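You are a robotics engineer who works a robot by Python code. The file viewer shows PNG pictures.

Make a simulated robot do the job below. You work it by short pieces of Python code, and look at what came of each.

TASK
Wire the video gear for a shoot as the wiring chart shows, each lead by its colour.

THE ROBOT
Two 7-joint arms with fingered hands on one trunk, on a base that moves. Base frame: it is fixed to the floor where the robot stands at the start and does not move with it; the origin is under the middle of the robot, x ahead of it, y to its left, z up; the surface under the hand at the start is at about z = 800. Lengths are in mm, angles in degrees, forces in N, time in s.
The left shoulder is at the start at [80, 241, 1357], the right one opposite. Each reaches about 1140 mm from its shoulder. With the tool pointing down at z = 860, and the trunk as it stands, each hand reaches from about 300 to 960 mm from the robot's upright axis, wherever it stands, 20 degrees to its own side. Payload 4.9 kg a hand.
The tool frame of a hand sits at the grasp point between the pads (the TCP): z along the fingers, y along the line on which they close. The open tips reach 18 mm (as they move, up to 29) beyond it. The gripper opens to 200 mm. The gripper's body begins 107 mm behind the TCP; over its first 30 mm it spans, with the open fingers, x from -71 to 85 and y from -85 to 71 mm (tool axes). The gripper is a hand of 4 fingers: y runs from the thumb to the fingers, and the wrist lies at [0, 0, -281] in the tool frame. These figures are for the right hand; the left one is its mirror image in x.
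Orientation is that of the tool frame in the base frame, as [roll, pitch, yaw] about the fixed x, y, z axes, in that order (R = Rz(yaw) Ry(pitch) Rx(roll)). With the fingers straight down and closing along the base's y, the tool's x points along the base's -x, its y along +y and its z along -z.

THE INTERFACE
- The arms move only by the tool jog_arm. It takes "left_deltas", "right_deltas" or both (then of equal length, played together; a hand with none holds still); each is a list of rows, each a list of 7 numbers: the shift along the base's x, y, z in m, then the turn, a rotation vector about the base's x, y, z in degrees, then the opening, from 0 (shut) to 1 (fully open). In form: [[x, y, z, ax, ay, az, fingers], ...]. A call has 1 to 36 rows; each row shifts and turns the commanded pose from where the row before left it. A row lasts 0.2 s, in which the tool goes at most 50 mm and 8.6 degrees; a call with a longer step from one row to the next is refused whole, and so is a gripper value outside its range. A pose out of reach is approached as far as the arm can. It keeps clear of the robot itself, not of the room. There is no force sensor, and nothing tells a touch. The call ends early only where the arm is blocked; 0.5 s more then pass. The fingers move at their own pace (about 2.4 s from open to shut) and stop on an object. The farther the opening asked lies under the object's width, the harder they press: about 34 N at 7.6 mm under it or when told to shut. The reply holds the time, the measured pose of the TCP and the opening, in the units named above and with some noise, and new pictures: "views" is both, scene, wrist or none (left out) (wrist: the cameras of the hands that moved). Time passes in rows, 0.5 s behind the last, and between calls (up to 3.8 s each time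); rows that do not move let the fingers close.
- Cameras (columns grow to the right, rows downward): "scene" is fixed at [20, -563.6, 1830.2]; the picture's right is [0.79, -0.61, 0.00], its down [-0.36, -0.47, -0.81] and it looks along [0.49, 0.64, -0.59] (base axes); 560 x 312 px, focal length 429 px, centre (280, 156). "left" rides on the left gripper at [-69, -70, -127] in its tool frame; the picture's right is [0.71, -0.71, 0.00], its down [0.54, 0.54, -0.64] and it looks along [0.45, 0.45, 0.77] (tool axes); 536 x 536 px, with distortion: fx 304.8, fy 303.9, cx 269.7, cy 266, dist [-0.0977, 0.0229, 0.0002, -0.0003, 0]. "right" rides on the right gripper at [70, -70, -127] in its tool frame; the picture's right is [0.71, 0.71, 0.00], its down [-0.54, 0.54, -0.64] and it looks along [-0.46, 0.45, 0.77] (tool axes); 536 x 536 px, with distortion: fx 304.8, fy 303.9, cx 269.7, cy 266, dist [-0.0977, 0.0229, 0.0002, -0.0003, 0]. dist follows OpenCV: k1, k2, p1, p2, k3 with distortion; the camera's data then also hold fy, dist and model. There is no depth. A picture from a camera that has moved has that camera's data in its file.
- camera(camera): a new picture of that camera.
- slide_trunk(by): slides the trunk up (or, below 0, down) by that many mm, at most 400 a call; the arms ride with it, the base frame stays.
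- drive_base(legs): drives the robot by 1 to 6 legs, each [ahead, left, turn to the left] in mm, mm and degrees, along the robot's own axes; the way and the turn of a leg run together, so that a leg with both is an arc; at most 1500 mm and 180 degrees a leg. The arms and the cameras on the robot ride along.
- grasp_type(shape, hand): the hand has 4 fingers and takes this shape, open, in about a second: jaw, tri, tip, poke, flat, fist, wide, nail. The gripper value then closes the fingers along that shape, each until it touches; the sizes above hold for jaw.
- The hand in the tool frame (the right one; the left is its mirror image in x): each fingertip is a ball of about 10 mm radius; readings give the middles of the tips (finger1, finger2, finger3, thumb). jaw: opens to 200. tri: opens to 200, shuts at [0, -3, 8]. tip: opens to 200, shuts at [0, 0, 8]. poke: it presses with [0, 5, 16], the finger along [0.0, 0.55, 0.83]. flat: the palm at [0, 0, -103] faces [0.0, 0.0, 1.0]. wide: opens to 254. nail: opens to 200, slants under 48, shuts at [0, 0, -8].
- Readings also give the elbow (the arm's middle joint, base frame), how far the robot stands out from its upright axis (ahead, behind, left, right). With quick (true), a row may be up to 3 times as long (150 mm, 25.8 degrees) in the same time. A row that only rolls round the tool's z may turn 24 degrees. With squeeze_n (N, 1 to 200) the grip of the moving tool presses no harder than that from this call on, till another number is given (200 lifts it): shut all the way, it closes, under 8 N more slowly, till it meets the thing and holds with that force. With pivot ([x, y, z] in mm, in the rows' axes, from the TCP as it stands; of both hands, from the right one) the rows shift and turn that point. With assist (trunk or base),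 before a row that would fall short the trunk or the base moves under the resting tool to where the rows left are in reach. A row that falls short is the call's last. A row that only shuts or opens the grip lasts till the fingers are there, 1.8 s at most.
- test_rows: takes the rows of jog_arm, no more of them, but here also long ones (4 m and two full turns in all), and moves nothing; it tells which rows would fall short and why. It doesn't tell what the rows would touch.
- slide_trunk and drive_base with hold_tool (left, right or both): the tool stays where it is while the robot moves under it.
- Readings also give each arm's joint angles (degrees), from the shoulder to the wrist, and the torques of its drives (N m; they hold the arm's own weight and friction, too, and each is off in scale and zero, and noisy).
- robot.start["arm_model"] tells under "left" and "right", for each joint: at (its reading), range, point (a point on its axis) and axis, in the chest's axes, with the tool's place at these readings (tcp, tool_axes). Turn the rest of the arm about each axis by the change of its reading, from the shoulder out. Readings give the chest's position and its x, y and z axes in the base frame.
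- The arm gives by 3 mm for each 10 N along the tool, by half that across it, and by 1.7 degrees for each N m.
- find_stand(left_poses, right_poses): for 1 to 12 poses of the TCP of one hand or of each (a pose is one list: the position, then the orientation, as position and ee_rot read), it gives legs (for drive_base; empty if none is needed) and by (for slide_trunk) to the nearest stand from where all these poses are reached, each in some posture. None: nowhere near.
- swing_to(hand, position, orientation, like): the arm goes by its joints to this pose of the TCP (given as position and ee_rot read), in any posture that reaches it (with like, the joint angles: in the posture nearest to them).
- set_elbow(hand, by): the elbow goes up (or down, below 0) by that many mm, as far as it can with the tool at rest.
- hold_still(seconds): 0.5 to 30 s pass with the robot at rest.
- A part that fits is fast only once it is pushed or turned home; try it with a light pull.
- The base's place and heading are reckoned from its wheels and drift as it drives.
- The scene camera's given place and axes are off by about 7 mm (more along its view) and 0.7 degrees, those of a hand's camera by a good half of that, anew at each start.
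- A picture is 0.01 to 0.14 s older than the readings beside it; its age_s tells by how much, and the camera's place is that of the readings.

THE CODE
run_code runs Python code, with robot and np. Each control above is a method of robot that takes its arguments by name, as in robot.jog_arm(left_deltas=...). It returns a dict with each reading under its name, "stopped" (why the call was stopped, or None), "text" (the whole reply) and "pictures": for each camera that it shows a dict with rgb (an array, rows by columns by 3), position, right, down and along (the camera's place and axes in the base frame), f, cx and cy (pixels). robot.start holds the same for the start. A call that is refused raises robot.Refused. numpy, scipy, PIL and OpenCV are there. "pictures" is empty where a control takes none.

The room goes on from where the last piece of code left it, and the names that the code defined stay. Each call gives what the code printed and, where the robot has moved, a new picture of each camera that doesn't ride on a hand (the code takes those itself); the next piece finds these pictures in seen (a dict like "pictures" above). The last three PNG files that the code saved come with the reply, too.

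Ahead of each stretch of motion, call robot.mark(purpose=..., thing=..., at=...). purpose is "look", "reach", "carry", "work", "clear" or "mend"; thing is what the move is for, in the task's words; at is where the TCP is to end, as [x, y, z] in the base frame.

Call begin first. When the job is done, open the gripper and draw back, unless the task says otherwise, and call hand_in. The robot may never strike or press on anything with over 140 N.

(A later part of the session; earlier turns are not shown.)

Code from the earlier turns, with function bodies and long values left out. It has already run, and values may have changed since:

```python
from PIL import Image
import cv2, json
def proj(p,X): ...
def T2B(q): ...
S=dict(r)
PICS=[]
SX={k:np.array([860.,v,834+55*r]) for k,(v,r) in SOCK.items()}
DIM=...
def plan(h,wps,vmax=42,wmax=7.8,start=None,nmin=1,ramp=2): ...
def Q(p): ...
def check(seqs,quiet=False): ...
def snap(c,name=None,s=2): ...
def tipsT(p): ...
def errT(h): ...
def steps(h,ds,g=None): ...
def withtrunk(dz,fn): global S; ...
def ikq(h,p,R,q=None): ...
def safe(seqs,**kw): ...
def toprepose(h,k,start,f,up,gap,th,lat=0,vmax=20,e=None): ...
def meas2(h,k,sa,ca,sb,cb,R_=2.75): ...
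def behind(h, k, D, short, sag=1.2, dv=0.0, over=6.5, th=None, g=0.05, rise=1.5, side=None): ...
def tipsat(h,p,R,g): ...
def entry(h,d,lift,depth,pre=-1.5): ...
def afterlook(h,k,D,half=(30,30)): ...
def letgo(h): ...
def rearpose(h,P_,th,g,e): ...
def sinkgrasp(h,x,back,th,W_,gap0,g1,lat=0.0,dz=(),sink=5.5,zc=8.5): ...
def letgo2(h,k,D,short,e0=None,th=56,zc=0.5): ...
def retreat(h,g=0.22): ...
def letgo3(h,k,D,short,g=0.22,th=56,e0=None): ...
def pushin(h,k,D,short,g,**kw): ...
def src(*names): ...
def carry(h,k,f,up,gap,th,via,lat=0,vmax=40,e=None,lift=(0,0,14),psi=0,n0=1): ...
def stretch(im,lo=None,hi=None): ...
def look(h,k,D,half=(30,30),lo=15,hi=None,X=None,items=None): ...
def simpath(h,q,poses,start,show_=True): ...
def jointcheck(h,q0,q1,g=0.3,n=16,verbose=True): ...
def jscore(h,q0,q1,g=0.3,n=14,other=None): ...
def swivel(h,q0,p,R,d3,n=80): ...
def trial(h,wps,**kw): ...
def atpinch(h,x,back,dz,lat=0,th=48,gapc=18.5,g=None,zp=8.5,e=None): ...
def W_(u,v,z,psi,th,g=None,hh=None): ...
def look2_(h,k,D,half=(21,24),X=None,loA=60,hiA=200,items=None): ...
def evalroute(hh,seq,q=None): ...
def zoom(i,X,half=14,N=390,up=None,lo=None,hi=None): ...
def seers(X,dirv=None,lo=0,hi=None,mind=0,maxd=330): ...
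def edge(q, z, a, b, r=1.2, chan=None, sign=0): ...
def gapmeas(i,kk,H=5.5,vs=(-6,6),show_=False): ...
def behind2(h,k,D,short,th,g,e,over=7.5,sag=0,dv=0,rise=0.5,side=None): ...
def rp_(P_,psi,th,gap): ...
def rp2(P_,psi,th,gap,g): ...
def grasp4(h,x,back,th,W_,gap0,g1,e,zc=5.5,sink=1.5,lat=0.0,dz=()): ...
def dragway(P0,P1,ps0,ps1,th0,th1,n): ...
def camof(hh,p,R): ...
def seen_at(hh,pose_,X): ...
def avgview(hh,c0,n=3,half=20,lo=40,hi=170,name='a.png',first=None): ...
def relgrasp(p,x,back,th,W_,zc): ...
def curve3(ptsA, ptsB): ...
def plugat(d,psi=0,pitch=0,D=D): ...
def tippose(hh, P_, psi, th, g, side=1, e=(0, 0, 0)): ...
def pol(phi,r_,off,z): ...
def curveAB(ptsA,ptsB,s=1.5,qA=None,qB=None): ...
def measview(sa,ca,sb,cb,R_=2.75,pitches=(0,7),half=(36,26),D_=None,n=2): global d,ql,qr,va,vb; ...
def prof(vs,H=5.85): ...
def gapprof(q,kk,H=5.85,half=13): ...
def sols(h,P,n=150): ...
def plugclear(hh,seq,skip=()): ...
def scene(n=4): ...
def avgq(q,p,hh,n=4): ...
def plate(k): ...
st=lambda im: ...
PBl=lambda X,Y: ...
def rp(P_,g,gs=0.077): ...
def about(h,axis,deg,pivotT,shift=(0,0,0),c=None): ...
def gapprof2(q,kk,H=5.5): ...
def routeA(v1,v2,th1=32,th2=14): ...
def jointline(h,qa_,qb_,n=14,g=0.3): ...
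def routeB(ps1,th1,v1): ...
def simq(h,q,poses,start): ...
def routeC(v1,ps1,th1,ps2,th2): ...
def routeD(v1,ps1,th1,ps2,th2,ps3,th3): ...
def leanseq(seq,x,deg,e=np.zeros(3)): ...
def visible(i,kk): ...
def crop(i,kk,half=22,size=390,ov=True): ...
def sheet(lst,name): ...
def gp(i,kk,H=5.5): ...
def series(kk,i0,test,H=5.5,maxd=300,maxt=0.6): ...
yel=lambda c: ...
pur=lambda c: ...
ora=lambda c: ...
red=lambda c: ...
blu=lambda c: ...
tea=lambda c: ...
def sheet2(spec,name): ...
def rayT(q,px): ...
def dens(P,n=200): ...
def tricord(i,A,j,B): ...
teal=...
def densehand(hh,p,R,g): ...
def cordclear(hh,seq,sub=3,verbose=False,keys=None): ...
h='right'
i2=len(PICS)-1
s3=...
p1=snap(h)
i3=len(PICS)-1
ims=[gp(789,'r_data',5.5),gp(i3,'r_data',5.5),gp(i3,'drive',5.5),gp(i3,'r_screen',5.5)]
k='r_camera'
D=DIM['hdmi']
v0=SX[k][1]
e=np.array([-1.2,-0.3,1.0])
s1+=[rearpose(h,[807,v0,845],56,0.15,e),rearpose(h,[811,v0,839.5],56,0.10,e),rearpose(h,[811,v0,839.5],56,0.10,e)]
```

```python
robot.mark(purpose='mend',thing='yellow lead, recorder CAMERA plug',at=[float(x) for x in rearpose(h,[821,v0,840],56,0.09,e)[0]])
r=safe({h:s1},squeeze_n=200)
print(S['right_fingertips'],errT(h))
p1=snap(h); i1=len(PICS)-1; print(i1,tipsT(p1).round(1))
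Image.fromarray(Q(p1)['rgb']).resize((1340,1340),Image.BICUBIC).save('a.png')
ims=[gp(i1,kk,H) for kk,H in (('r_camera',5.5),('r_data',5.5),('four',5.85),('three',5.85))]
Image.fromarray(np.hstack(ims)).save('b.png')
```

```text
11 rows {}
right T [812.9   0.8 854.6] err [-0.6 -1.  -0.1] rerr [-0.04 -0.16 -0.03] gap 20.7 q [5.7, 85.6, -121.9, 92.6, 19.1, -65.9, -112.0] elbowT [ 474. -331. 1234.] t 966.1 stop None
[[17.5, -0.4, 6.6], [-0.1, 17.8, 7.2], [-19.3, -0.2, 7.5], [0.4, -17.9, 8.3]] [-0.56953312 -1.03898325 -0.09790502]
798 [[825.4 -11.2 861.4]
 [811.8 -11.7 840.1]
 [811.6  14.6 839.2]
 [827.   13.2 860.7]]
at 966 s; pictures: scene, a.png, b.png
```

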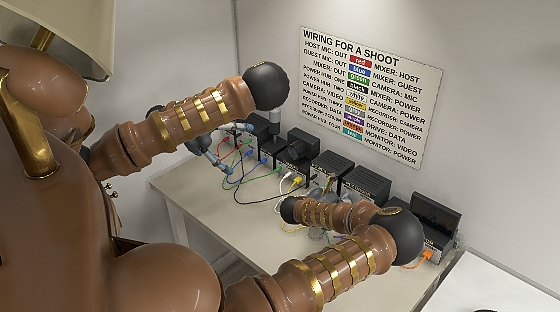

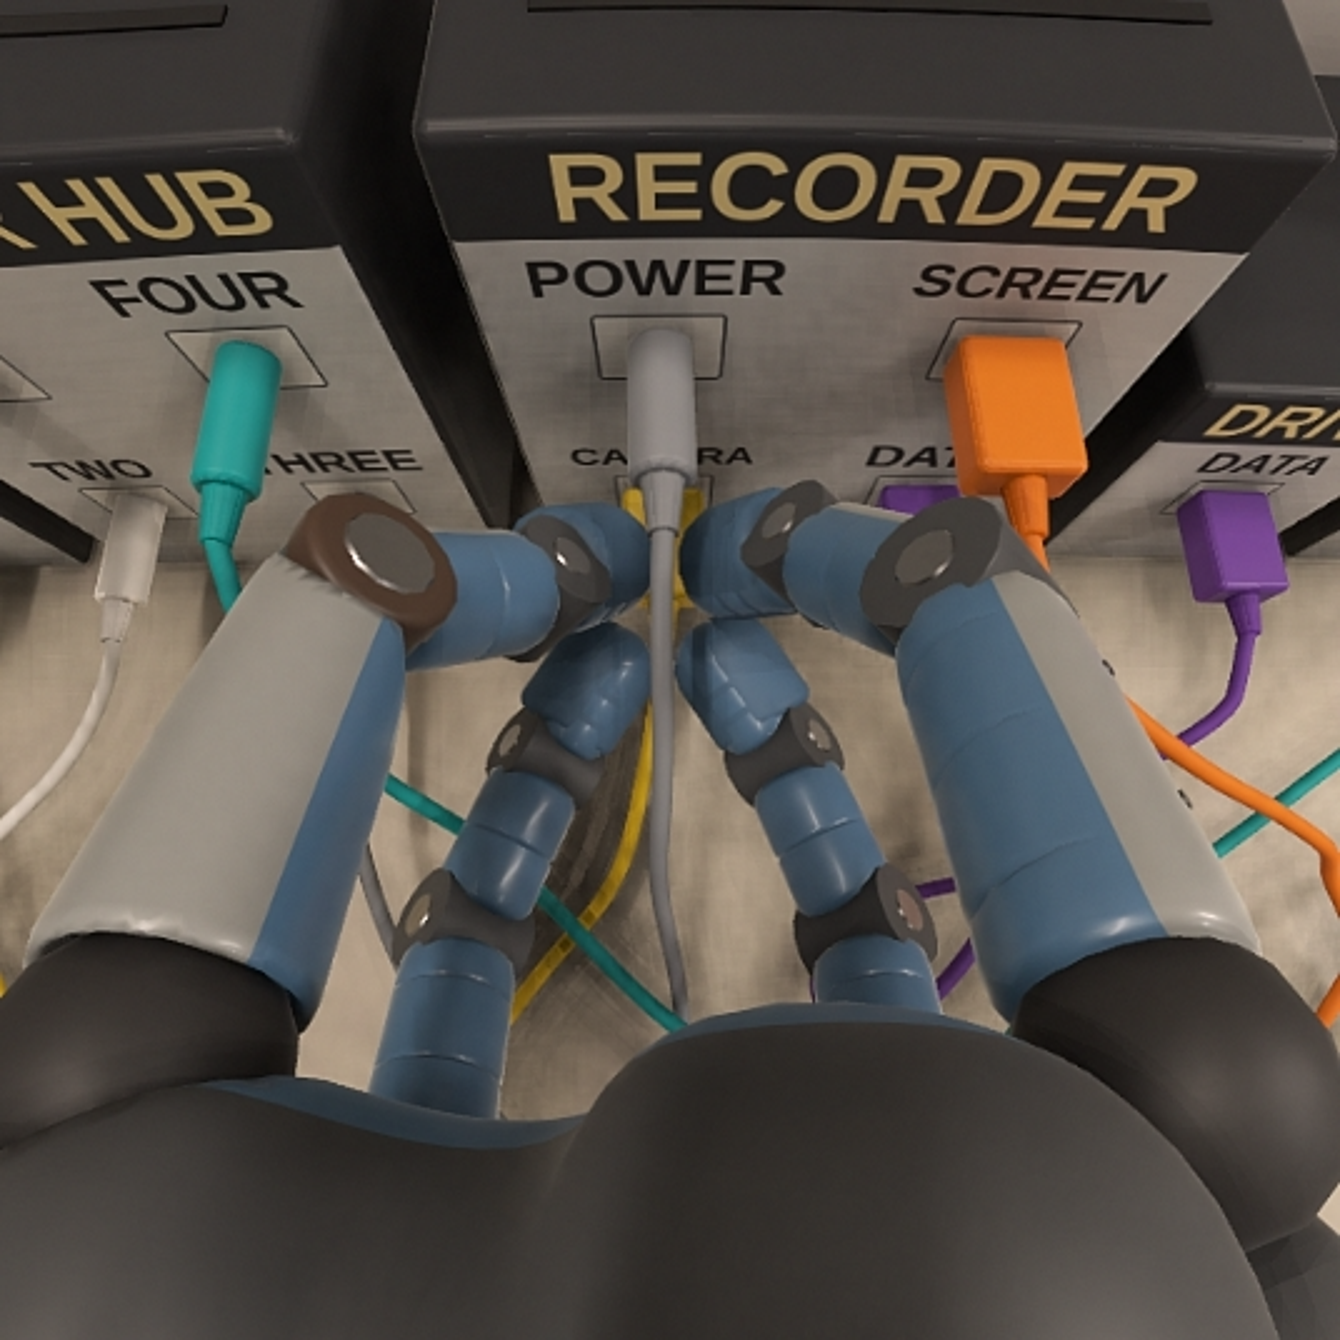

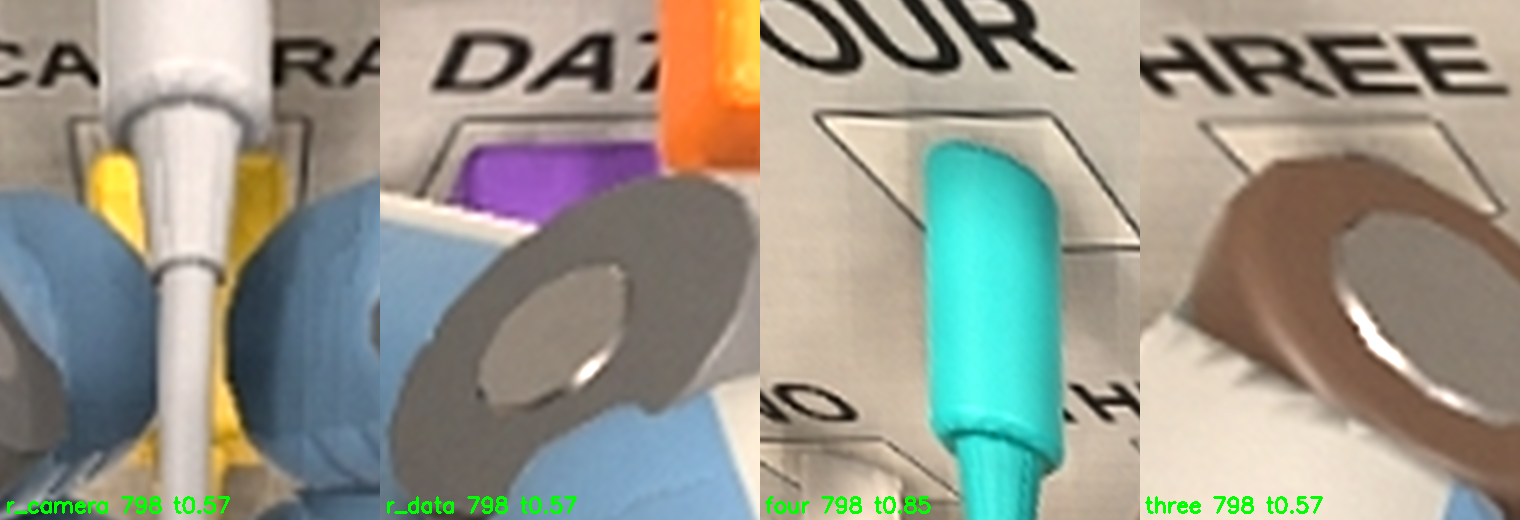

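```python
e2=np.array([-1.2,-0.7,1.2])
s2=behind2(h,k,D,0.9,56,0.09,e2,over=8.0,sag=1.2,rise=1.4)
c=s2[-1]; s2+=[(c[0]+T2B(d),c[1],c[2]) for d in ([1.2,0,1.2],[2.0,0,2.4],[2.0,0,2.4])]
print(cordclear(h,s2))
r=safe({h:s2},squeeze_n=200)
print(S['right_fingertips'],errT(h))
p1=snap(h); i2=len(PICS)-1; print(i2,tipsT(p1).round(1))
Image.fromarray(Q(p1)['rgb'][100:400,110:410]).resize((1200,1200),Image.BICUBIC).save('a.png')
ims=[gp(798,'r_camera',5.5),gp(i2,'r_camera',5.5),gp(i2,'four',5.85),gp(i2,'three',5.85)]
Image.fromarray(np.hstack(ims)).save('b.png')
```

```text
{'grey': (np.float64(13.1), 'f0:1.1', 0), 'teal': (np.float64(-8.3), 'f2:2.4', 6), 'orange': (np.float64(15.2), 'f0:1.8', 4), 'r_screen': (np.float64(7.5), 'f0:1.6', 5), 'r_power': (np.float64(8.8), 'f3:1.0', 6), 'face': (np.float64(-0.9), 'f3:0.0', 6)}
8 rows {'dev': (-0.9, ('right', 'rec', 'tip', 6))}
right T [824.3   2.1 856.2] err [-7.9  1.3 -1.1] rerr [0.12 0.58 0.36] gap 17.9 q [5.5, 85.8, -121.6, 90.5, 20.6, -63.5, -113.5] elbowT [ 479. -334. 1235.] t 968.0 stop None
[[19.1, -0.5, 8.7], [0.3, 19.6, 8.3], [-19.1, 1.2, 7.4], [0.4, -17.9, 8.3]] [-7.94120452  1.34201753 -1.0549558 ]
799 [[839.4 -10.9 862.6]
 [823.5 -11.9 840.2]
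 [822.2  14.8 840.2]
 [838.4  14.6 862.2]]
at 968 s; pictures: scene, a.png, b.png
```

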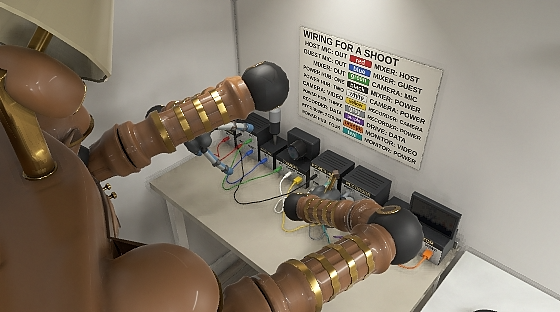

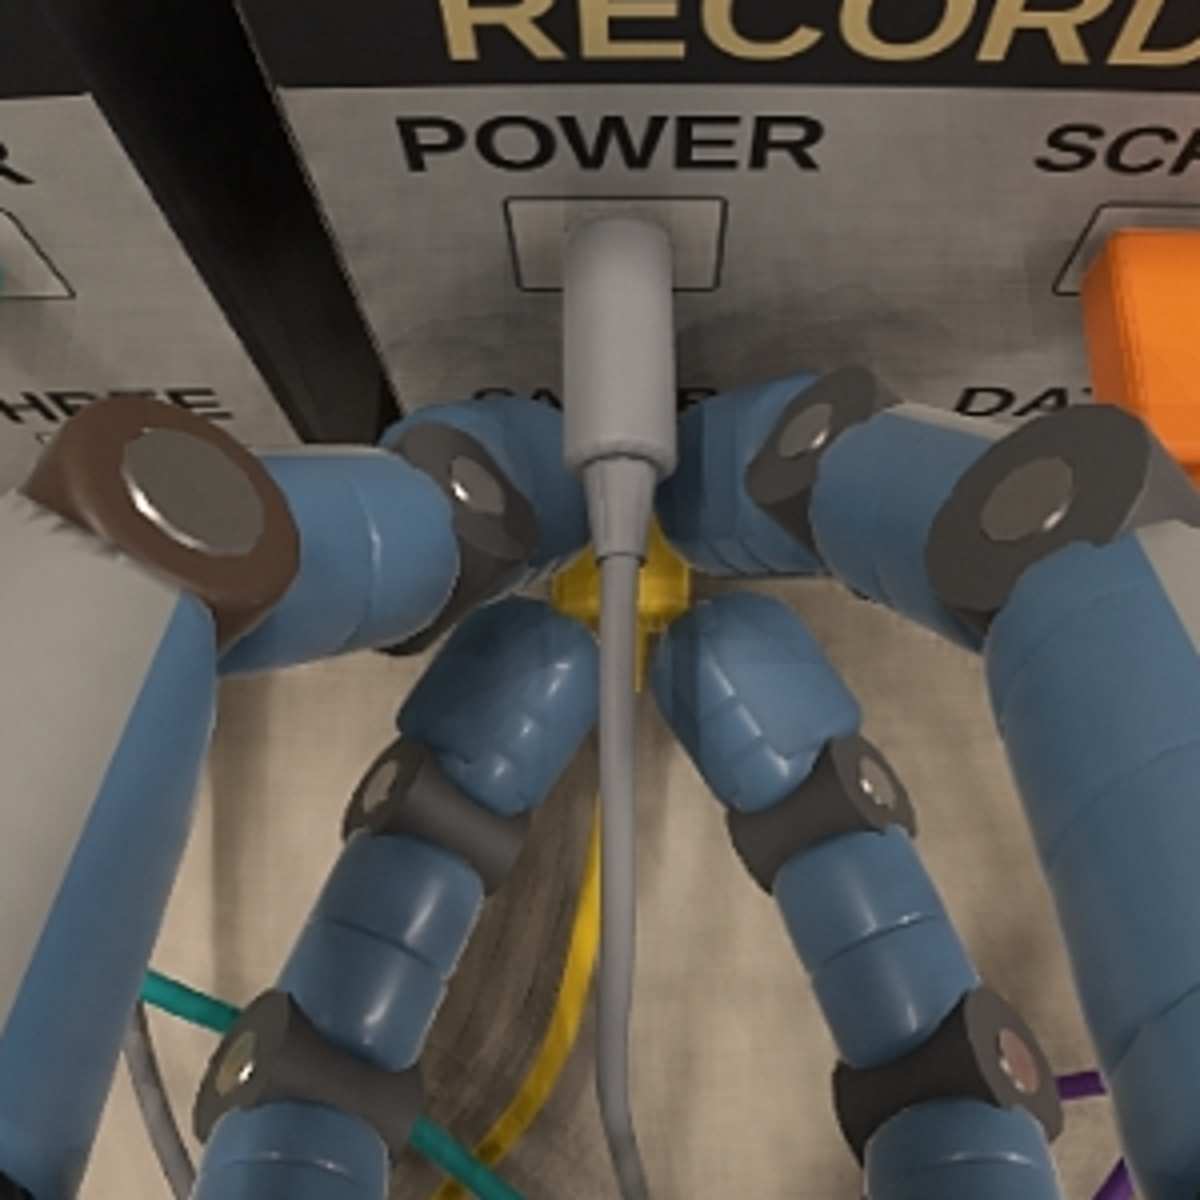

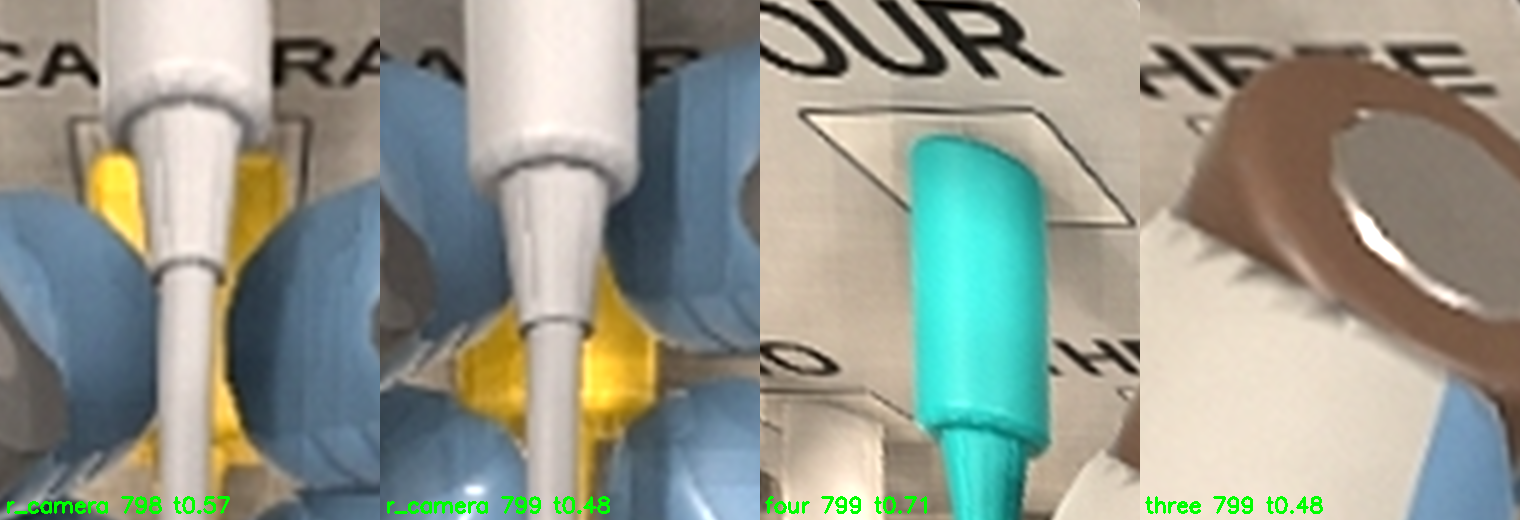

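```python
e=np.array([-0.6,-0.3,0.8])
robot.mark(purpose='mend',thing='yellow lead, recorder CAMERA plug: draw back',at=[float(x) for x in rearpose(h,[778,v0,893],56,0.22,e)[0]])
s3=steps(h,[[-5,0,-1],[-11,0,-1]])+[rearpose(h,[808,v0,843],56,0.15,e),rearpose(h,[801,v0,856],56,0.2,e),rearpose(h,[790,v0,876],56,0.22,e),rearpose(h,[778,v0,893],56,0.22,e)]
print(cordclear(h,s3[1:],keys=1))
r=safe({h:s3},squeeze_n=200)
p1=snap(h); i3=len(PICS)-1; print(i3,S['right_fingertips'],errT(h))
Image.fromarray(Q(p1)['rgb']).resize((1340,1340),Image.BICUBIC).save('a.png')
ims=[gp(i3,kk,H) for kk,H in (('r_camera',5.5),('r_data',5.5),('drive',5.5),('r_screen',5.5))]
ims2=[gp(i3,kk,H) for kk,H in (('r_power',5.85),('four',5.85),('three',5.85),('two',5.85))]
Image.fromarray(np.vstack([np.hstack(ims),np.hstack(ims2)])).save('b.png')
```

```text
{'grey': (np.float64(8.7), 'f0:0.0', 3), 'teal': (np.float64(-11.0), 'f2:1.5', 3), 'orange': (np.float64(16.8), 'f0:1.6', 0), 'r_screen': (np.float64(13.1), 'f0:1.6', 0), 'r_power': (np.float64(5.9), 'f0:0.0', 2), 'face': (np.float64(10.1), 'f0:0.0', 0)}
6 rows {'dev': (4.1, ('right', 'rec', 'tip', 0))}
right T [785.1   0.6 914.8] err [ 0.4 -1.3 -0.6] rerr [-0.04 -0.16 -0.03] gap 43.2 q [7.9, 91.3, -119.6, 101.8, 23.2, -70.6, -112.2] elbowT [ 476. -353. 1280.] t 969.7 stop None
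800 [[32.3, 0.2, 8.2], [-0.5, 31.0, 7.9], [-31.8, -0.2, 7.6], [-0.3, -30.9, 8.0]] [ 0.43433384 -1.30228247 -0.63252209]
at 970 s; pictures: scene, a.png, b.png
```

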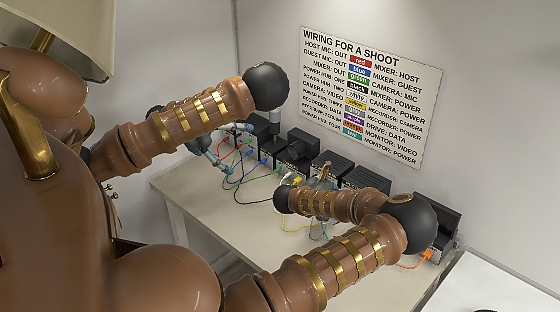

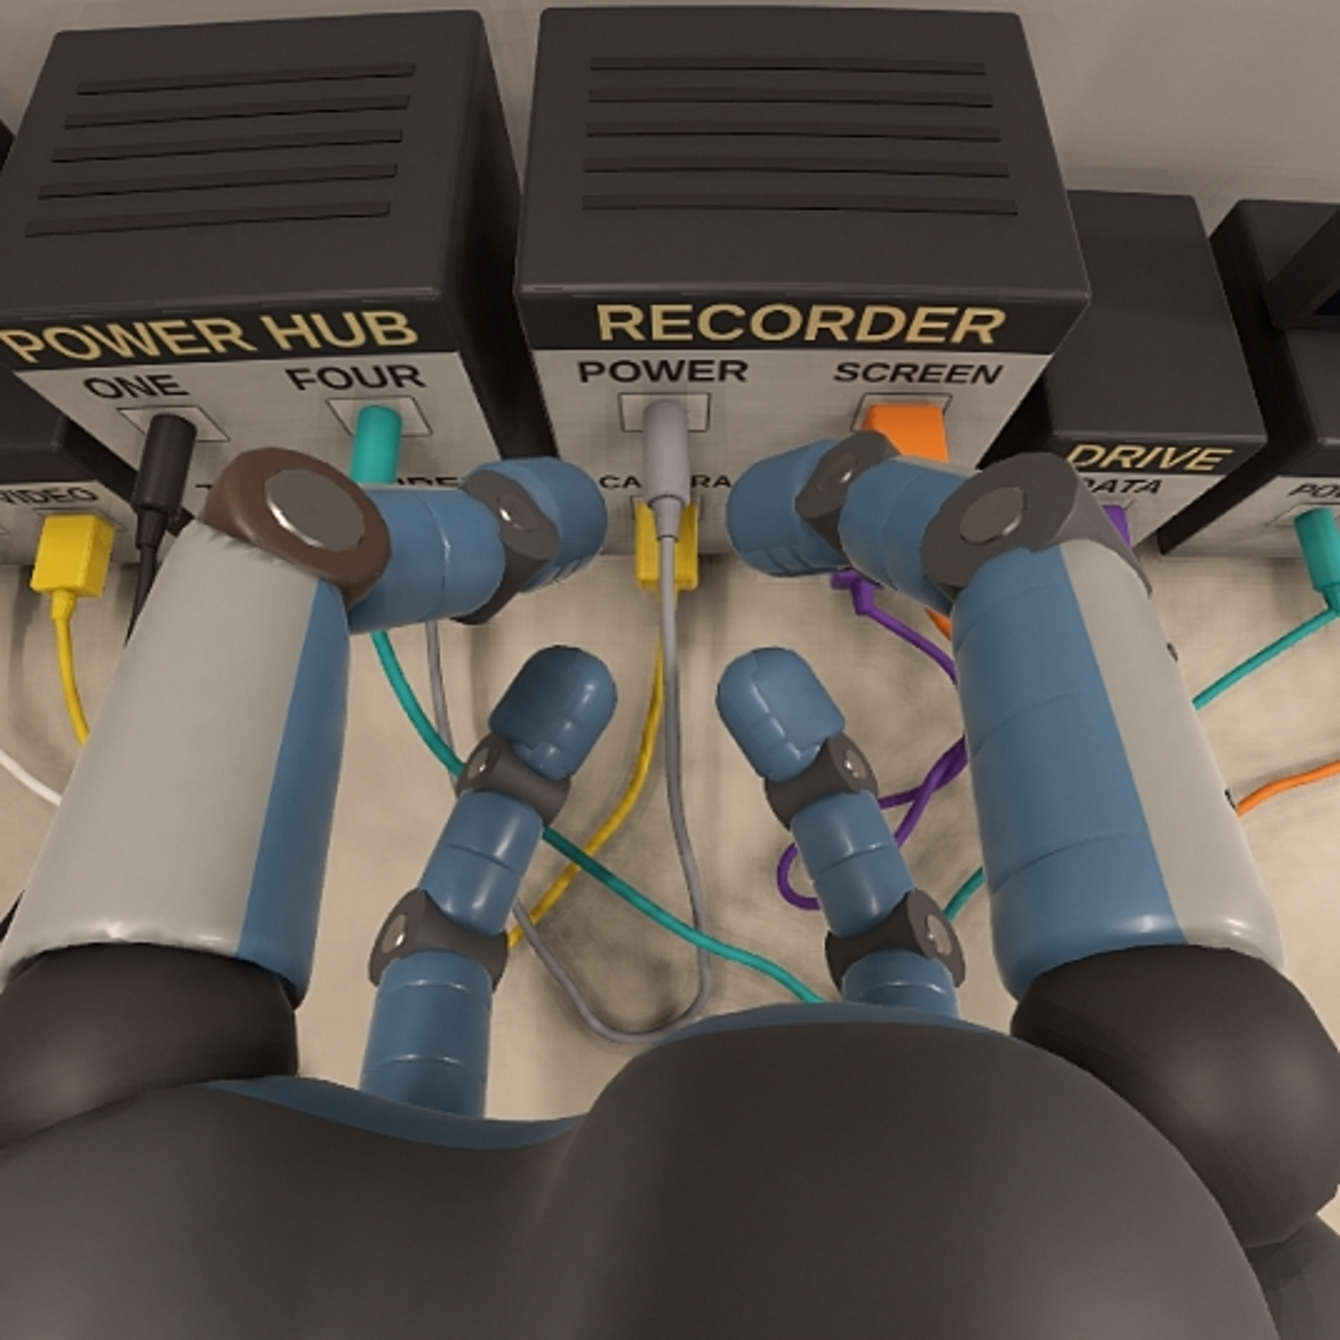

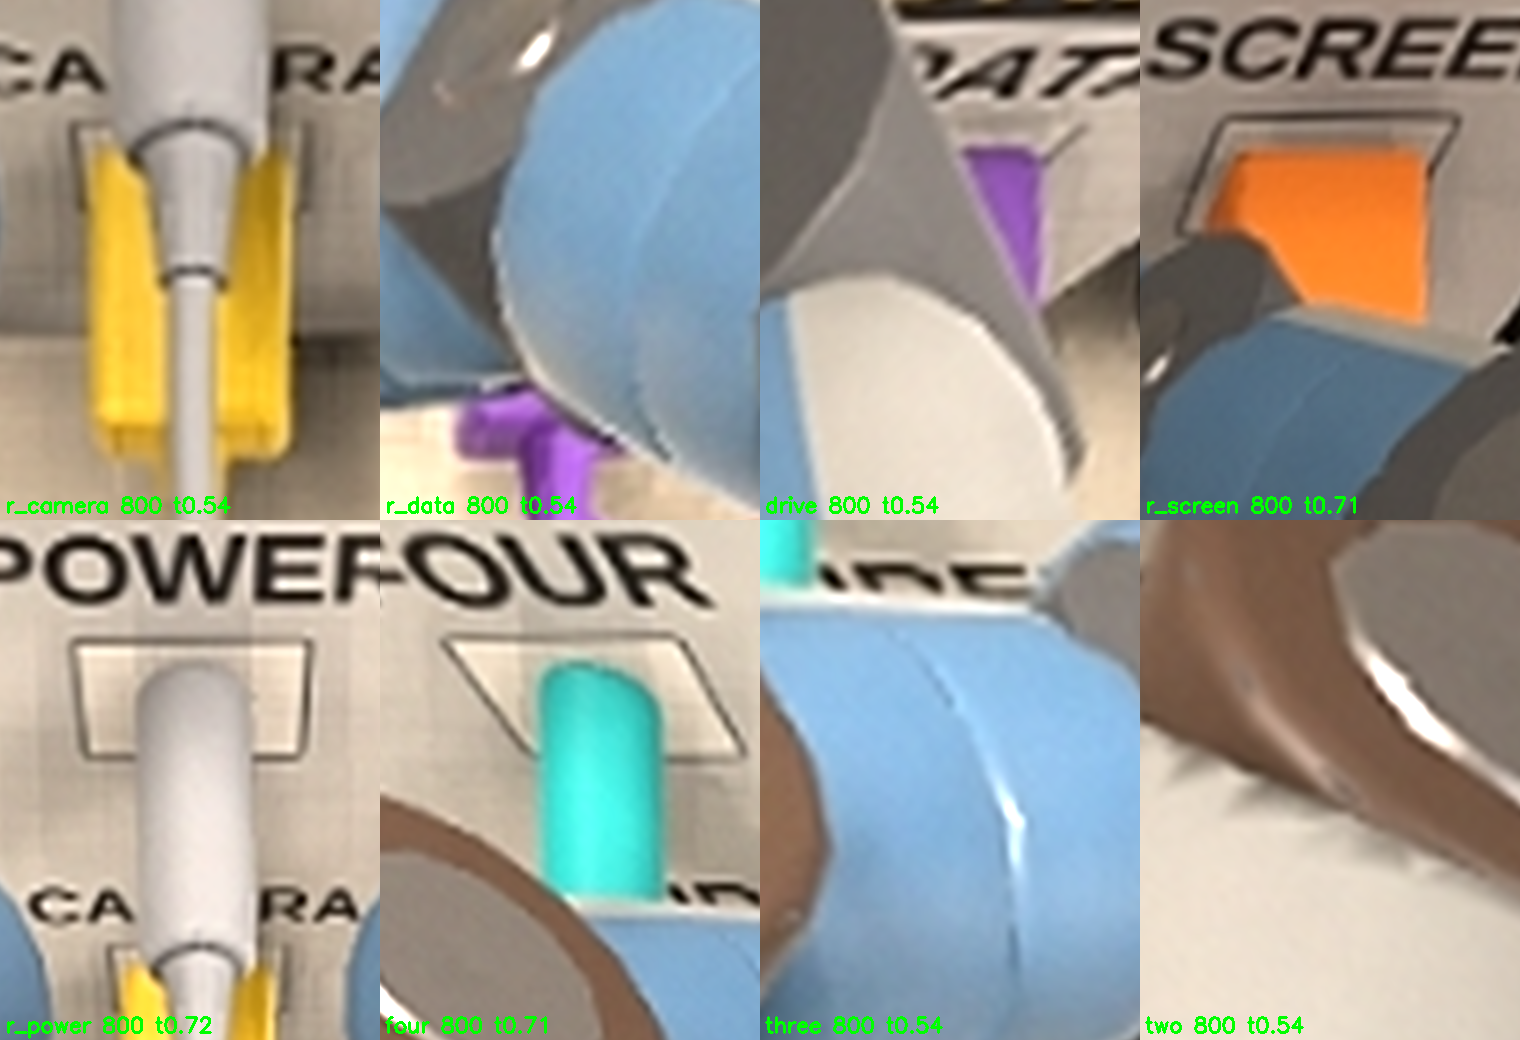

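```python
print((proj(Q(PICS[800]),T2B(teal[:,:3]))*2.5+0.75).round())
k='three';D=DIM['barrel'];v0=SX[k][1]; e=np.array([-1.0,-0.6,0.8])
s1=plan(h,[rearpose(h,[762,25,905],56,0.25,e),rearpose(h,[742,v0-6,895],56,0.3,e),rearpose(h,[740,v0+3,866],56,0.3,e),rearpose(h,[756,v0+3,848],56,0.3,e),rearpose(h,[785,v0+1,846],56,0.24,e)],vmax=24)
s1+=[rearpose(h,[798,v0,844],56,0.17,e),rearpose(h,[806,v0,841],56,0.11,e),rearpose(h,[806,v0,841],56,0.11,e)]
print(cordclear(h,s1,verbose=True)); print(check({h:s1},quiet=True)); print(plugclear(h,s1,skip=(k,)))
```

```text
[[365. 540.]
 [381. 639.]
 [430. 732.]
 [523. 811.]
 [620. 876.]
 [697. 937.]
 [787. 969.]]
0 [779.  11. 921.] 0.25 {'grey': (np.float64(10.3), 'f1:0.0'), 'teal': (np.float64(13.3), 'f2:0.6')}
1 [769.  30. 926.] 0.3 {'grey': (np.float64(9.5), 'f1:0.0'), 'teal': (np.float64(9.5), 'f2:0.0')}
2 [761.  52. 925.] 0.3 {'teal': (np.float64(11.3), 'f2:0.0')}
3 [754.  70. 918.] 0.3 {'teal': (np.float64(10.9), 'f1:0.0')}
4 [752.  80. 901.] 0.3 {'teal': (np.float64(3.5), 'f1:0.0')}
5 [761.  83. 882.] 0.24 {'teal': (np.float64(2.0), 'f1:0.0')}
6 [781.  82. 872.] 0.24 {'teal': (np.float64(2.7), 'f0:0.0')}
7 [793.  81. 870.] 0.24 {'teal': (np.float64(0.3), 'f1:1.6')}
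8 [803.  80. 864.] 0.17 {'teal': (np.float64(-0.6), 'f1:2.0'), 'four': (np.float64(12.6), 'f0:0.2')}
9 [809.  80. 857.] 0.11 {'teal': (np.float64(0.1), 'f1:2.0'), 'four': (np.float64(13.0), 'f0:0.4')}
10 [809.  80. 857.] 0.11 {'teal': (np.float64(0.5), 'f1:2.1'), 'four': (np.float64(13.8), 'f0:0.8')}
{'grey': (np.float64(9.5), 'f1:0.0', 1), 'teal': (np.float64(-0.6), 'f1:2.0', 8), 'four': (np.float64(12.6), 'f0:0.2', 8), 'one': (np.float64(19.7), 'f3:1.1', 8), 'face': (np.float64(21.9), 'f0:0.0', 9)}
{'wall': (522.2, ('right', 'pip', 5)), 'back': (161.4, ('right', 'tip', 10)), 'table': (29.6, ('right', 'tip', 9)), 'dev': (21.4, ('right', 'hub', 'tip', 10)), 'arms': (166.3, ('elbow', 'fore', 3))}
(np.float64(9.3), 'tip', 'four', 8)
at 970 s; pictures: none, as the robot has not moved
```

```python
s1=plan(h,[rearpose(h,[762,25,905],56,0.25,e),rearpose(h,[740,v0-6,895],56,0.3,e),rearpose(h,[737,v0+5,866],56,0.3,e),rearpose(h,[754,v0+5,846],56,0.3,e),rearpose(h,[783,v0+2,844],56,0.25,e)],vmax=24)
s1+=[rearpose(h,[797,v0+1,842],56,0.17,e),rearpose(h,[805,v0,840],56,0.11,e),rearpose(h,[805,v0,840],56,0.11,e)]
print(cordclear(h,s1))
robot.mark(purpose='mend',thing='grey lead, power hub THREE plug',at=[float(x) for x in rearpose(h,[821,v0,840],56,0.025,e)[0]])
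r=safe({h:s1},squeeze_n=200)
print(S['right_fingertips'],errT(h))
p1=snap(h); i1=len(PICS)-1; print(i1,tipsT(p1).round(1))
Image.fromarray(Q(p1)['rgb']).resize((1340,1340),Image.BICUBIC).save('a.png')
ims=[gp(i1,kk,H) for kk,H in (('three',5.85),('four',5.85),('two',5.85),('r_camera',5.5))]
Image.fromarray(np.hstack(ims)).save('b.png')
```

```text
{'grey': (np.float64(9.6), 'f1:0.0', 1), 'teal': (np.float64(0.6), 'f0:0.0', 7), 'four': (np.float64(13.5), 'f0:0.2', 9), 'one': (np.float64(19.6), 'f3:1.1', 9), 'face': (np.float64(22.9), 'f0:0.0', 10)}
12 rows {}
right T [806.1  79.  855.1] err [-1.6 -1.2 -0.9] rerr [-0.04 -0.16 -0.03] gap 24.7 q [-3.1, 84.3, -120.0, 86.4, 22.6, -68.2, -112.5] elbowT [ 481. -268. 1228.] t 972.5 stop None
[[14.8, -0.2, 4.8], [-0.1, 16.6, 6.1], [-17.5, -0.2, 5.6], [-0.4, -19.2, 6.4]] [-1.5541992  -1.23740332 -0.88412311]
801 [[816.   68.7 861.2]
 [804.6  67.4 841.9]
 [804.   91.6 841.8]
 [818.8  92.9 862.6]]
at 973 s; pictures: scene, a.png, b.png
```

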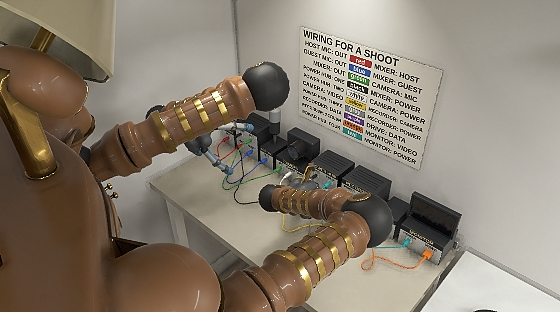

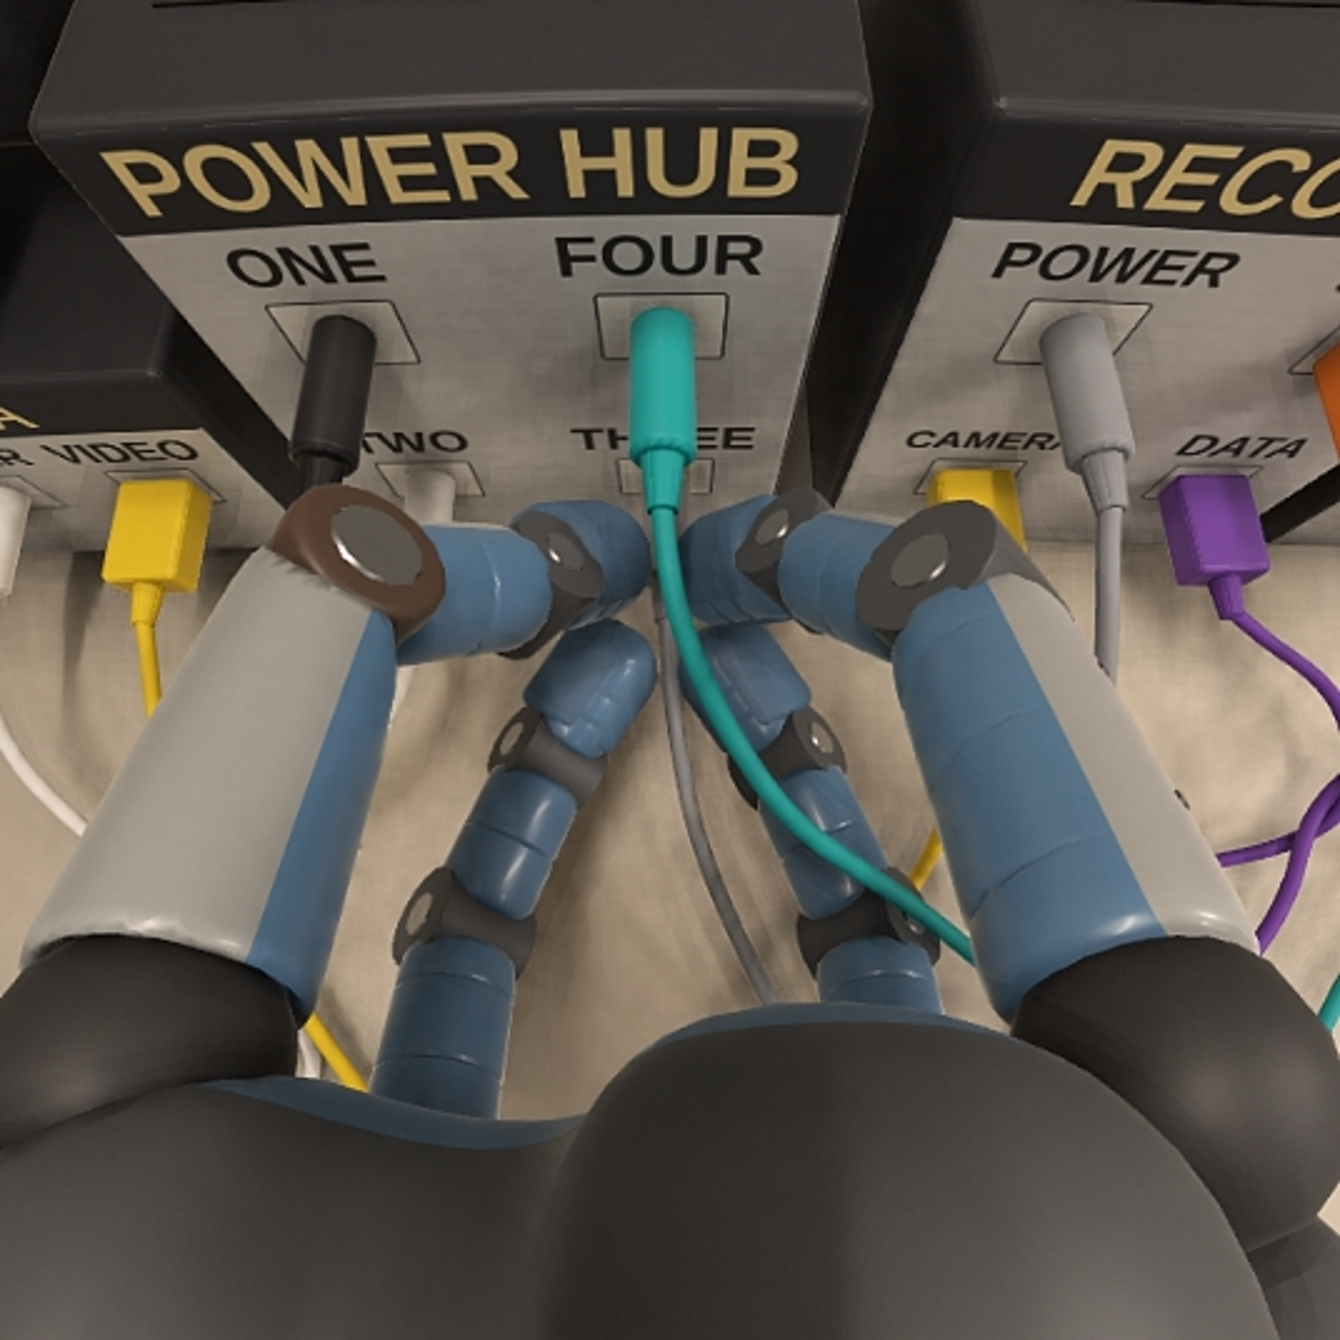

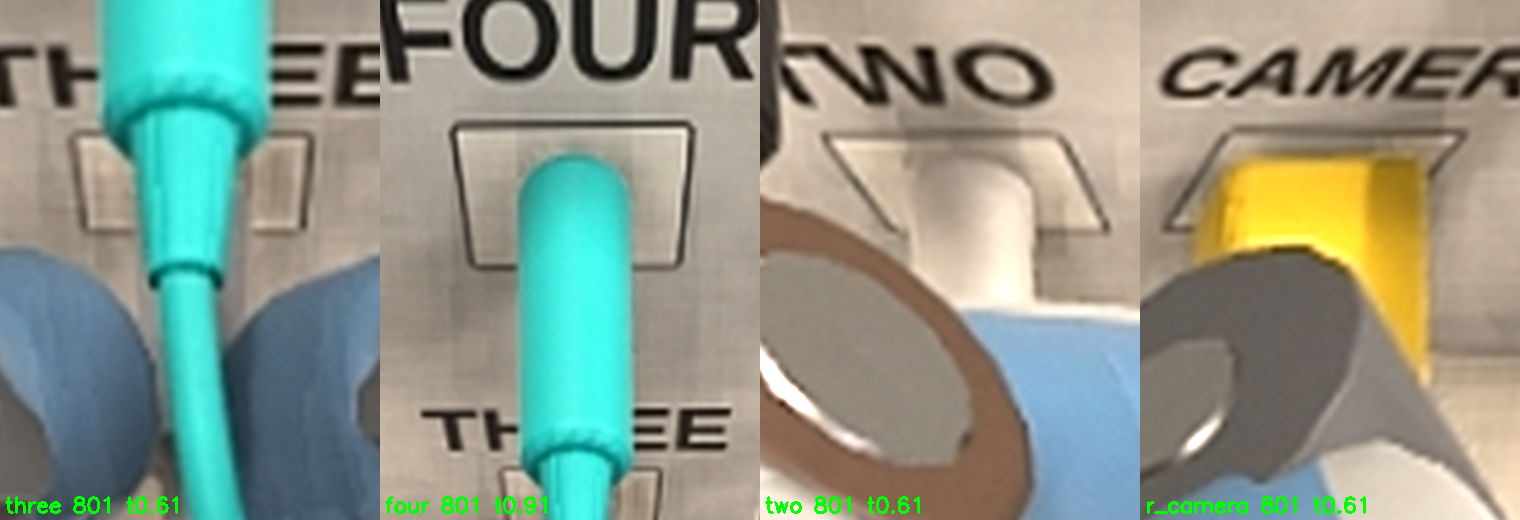

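```python
s2=behind(h,k,D,1.2,sag=0.8,dv=0.3,over=6,rise=1.6,g=0.025)
s2=[(s2[0][0],s2[0][1],0.06)]+s2[1:]
print(cordclear(h,s2,verbose=True))
r=safe({h:s2},squeeze_n=200)
print(S['right_fingertips'],errT(h))
p1=snap(h); i2=len(PICS)-1; print(i2,tipsT(p1).round(1))
Image.fromarray(Q(p1)['rgb'][100:400,110:410]).resize((1200,1200),Image.BICUBIC).save('a.png')
ims=[gp(i2,kk,H) for kk,H in (('three',5.85),('four',5.85),('two',5.85),('one',5.85))]
Image.fromarray(np.hstack(ims)).save('b.png')
```

```text
0 [808.  81. 852.] 0.06 {'teal': (np.float64(2.5), 'f1:2.1')}
1 [816.  81. 852.] 0.03 {'teal': (np.float64(0.3), 'f1:2.2'), 'four': (np.float64(13.0), 'f0:1.1')}
2 [820.  81. 853.] 0.03 {'teal': (np.float64(-2.3), 'f1:2.2'), 'four': (np.float64(10.9), 'f0:1.1'), 'face': (np.float64(13.5), 'f0:0.0')}
3 [823.  80. 853.] 0.03 {'teal': (np.float64(-4.2), 'f1:2.4'), 'four': (np.float64(10.0), 'f0:1.1'), 'face': (np.float64(10.4), 'f0:0.0')}
4 [827.  79. 854.] 0.03 {'teal': (np.float64(-6.7), 'f1:2.4'), 'four': (np.float64(9.1), 'f3:1.1'), 'one': (np.float64(13.1), 'f3:1.8'), 'face': (np.float64(7.4), 'f0:0.0')}
{'grey': (np.float64(24.4), 'f1:2.1', 0), 'teal': (np.float64(-6.7), 'f1:2.4', 4), 'four': (np.float64(9.1), 'f3:1.1', 4), 'one': (np.float64(13.1), 'f3:1.8', 4), 'face': (np.float64(7.4), 'f0:0.0', 4)}
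5 rows {'dev': (6.9, ('right', 'hub', 'tip', 4))}
right T [821.6  81.7 852.6] err [-4.9  2.3 -1.1] rerr [0.02 0.15 0.2 ] gap 7.0 q [-3.7, 83.9, -119.7, 83.3, 23.4, -65.9, -113.9] elbowT [ 483. -263. 1224.] t 974.2 stop None
[[9.9, 0.4, 5.8], [0.0, 13.9, 7.6], [-13.3, -1.7, 8.5], [-0.2, -9.5, 5.4]] [-4.94733625  2.32875464 -1.12866132]
802 [[830.2  74.5 854.9]
 [822.4  71.9 840.2]
 [824.   92.4 841. ]
 [829.7  88.6 855. ]]
at 974 s; pictures: scene, a.png, b.png
```

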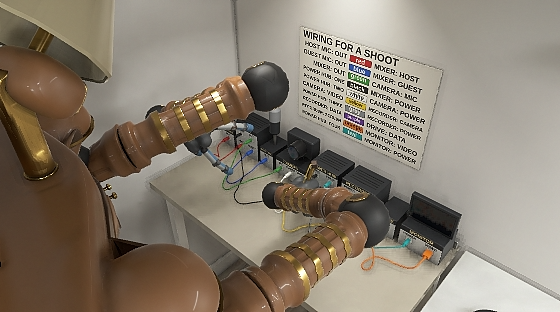

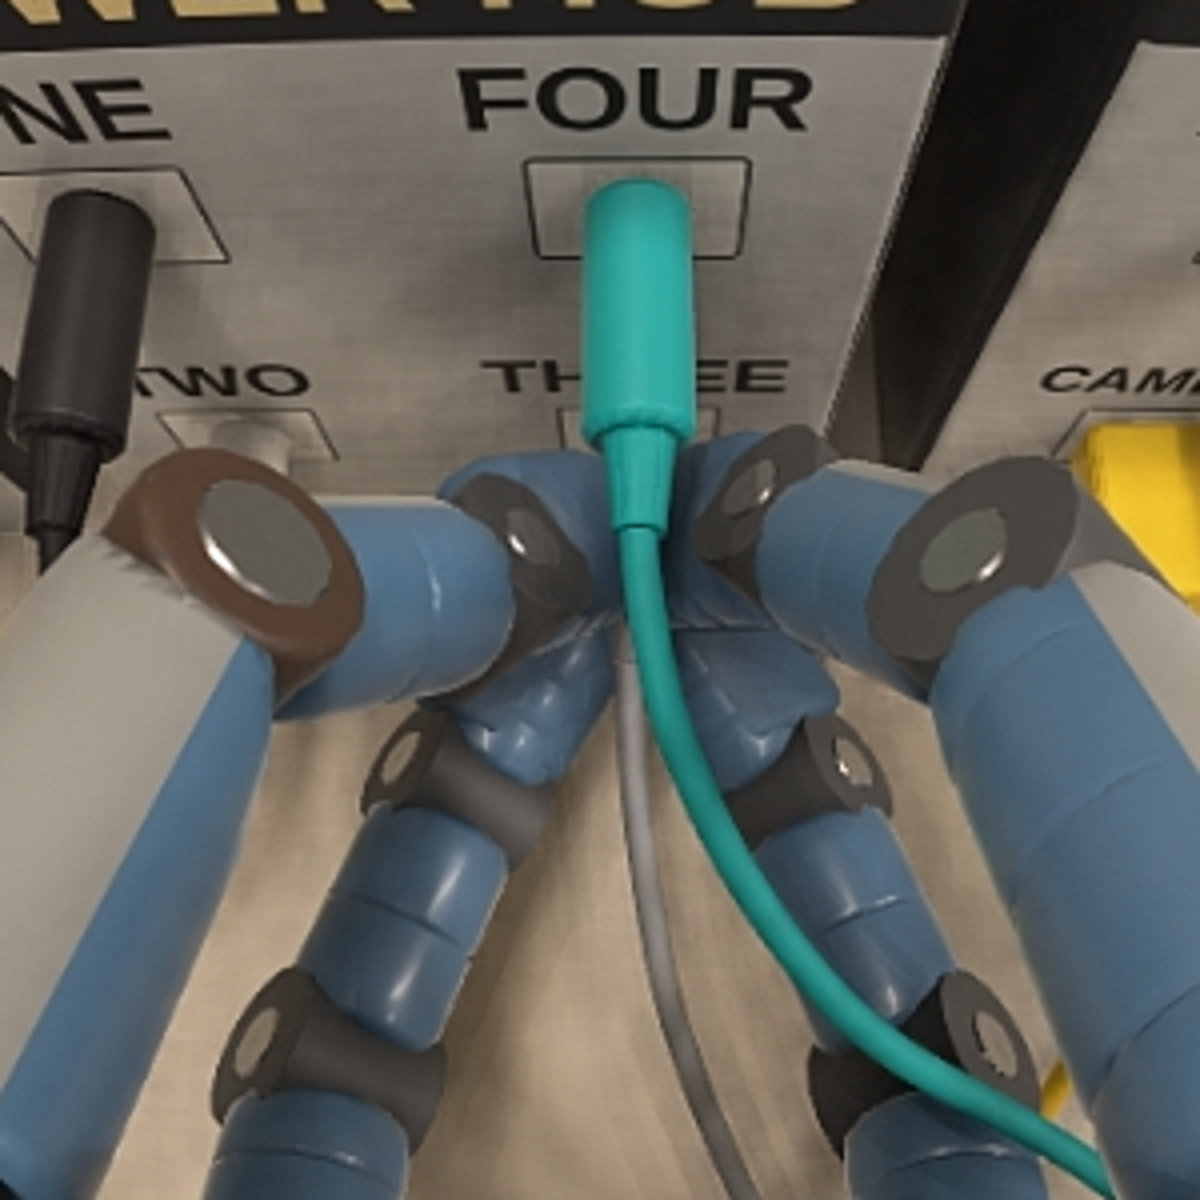

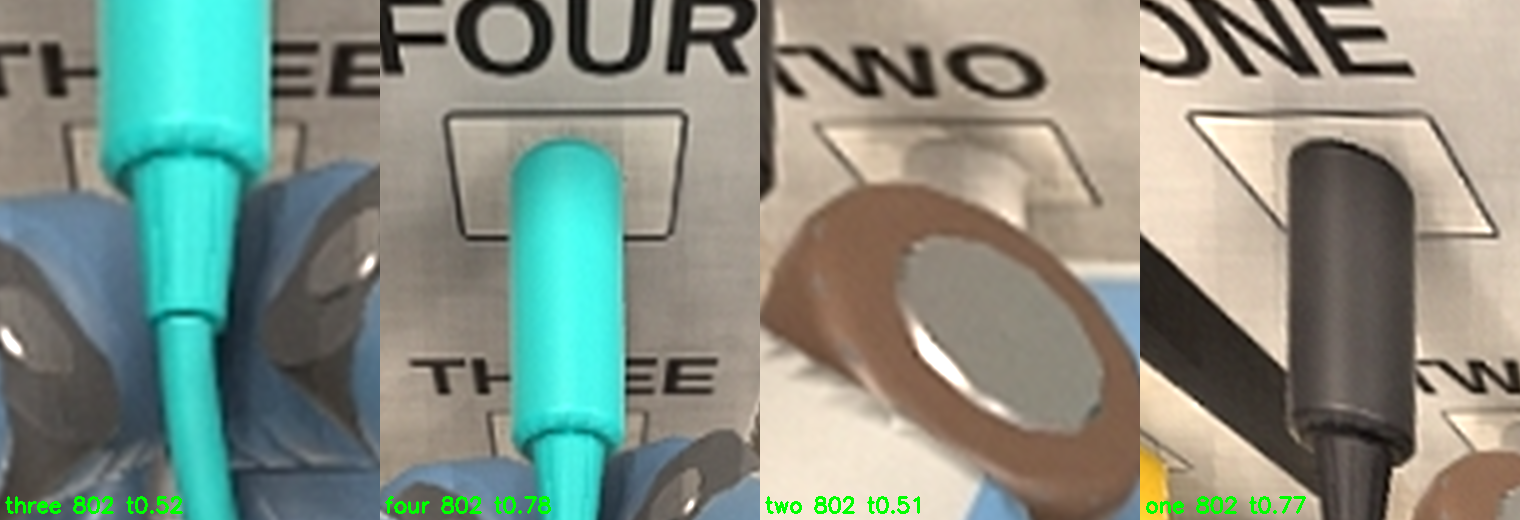

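```python
r=safe({h:steps(h,[[1.8,-0.6,0.3],[3.6,-1.2,0.6],[3.6,-1.2,0.6]])},squeeze_n=200)
print(S['right_fingertips'],errT(h))
p1=snap(h); i3=len(PICS)-1; print(i3,tipsT(p1).round(1))
Image.fromarray(np.hstack([cv2.resize(Q(PICS[i])['rgb'][150:350,170:370],(760,760),interpolation=cv2.INTER_CUBIC) for i in (i2,i3)])).save('a.png')
```

```text
3 rows {'dev': (3.3, ('right', 'hub', 'tip', 2))}
right T [822.   81.2 852.5] err [-8.1  3.  -1.8] rerr [-0.1   0.36  0.22] gap 6.2 q [-3.6, 83.9, -119.6, 83.3, 23.6, -65.5, -114.2] elbowT [ 482. -262. 1226.] t 975.3 stop None
[[9.9, 0.4, 5.8], [-1.1, 15.4, 8.5], [-14.6, 0.1, 9.1], [-0.2, -9.5, 5.4]] [-8.13973705  2.95094594 -1.82866132]
803 [[830.6  73.9 854.8]
 [822.5  71.  838.1]
 [823.6  91.4 838.8]
 [830.2  88.1 854.9]]
at 975 s; pictures: scene, a.png
```

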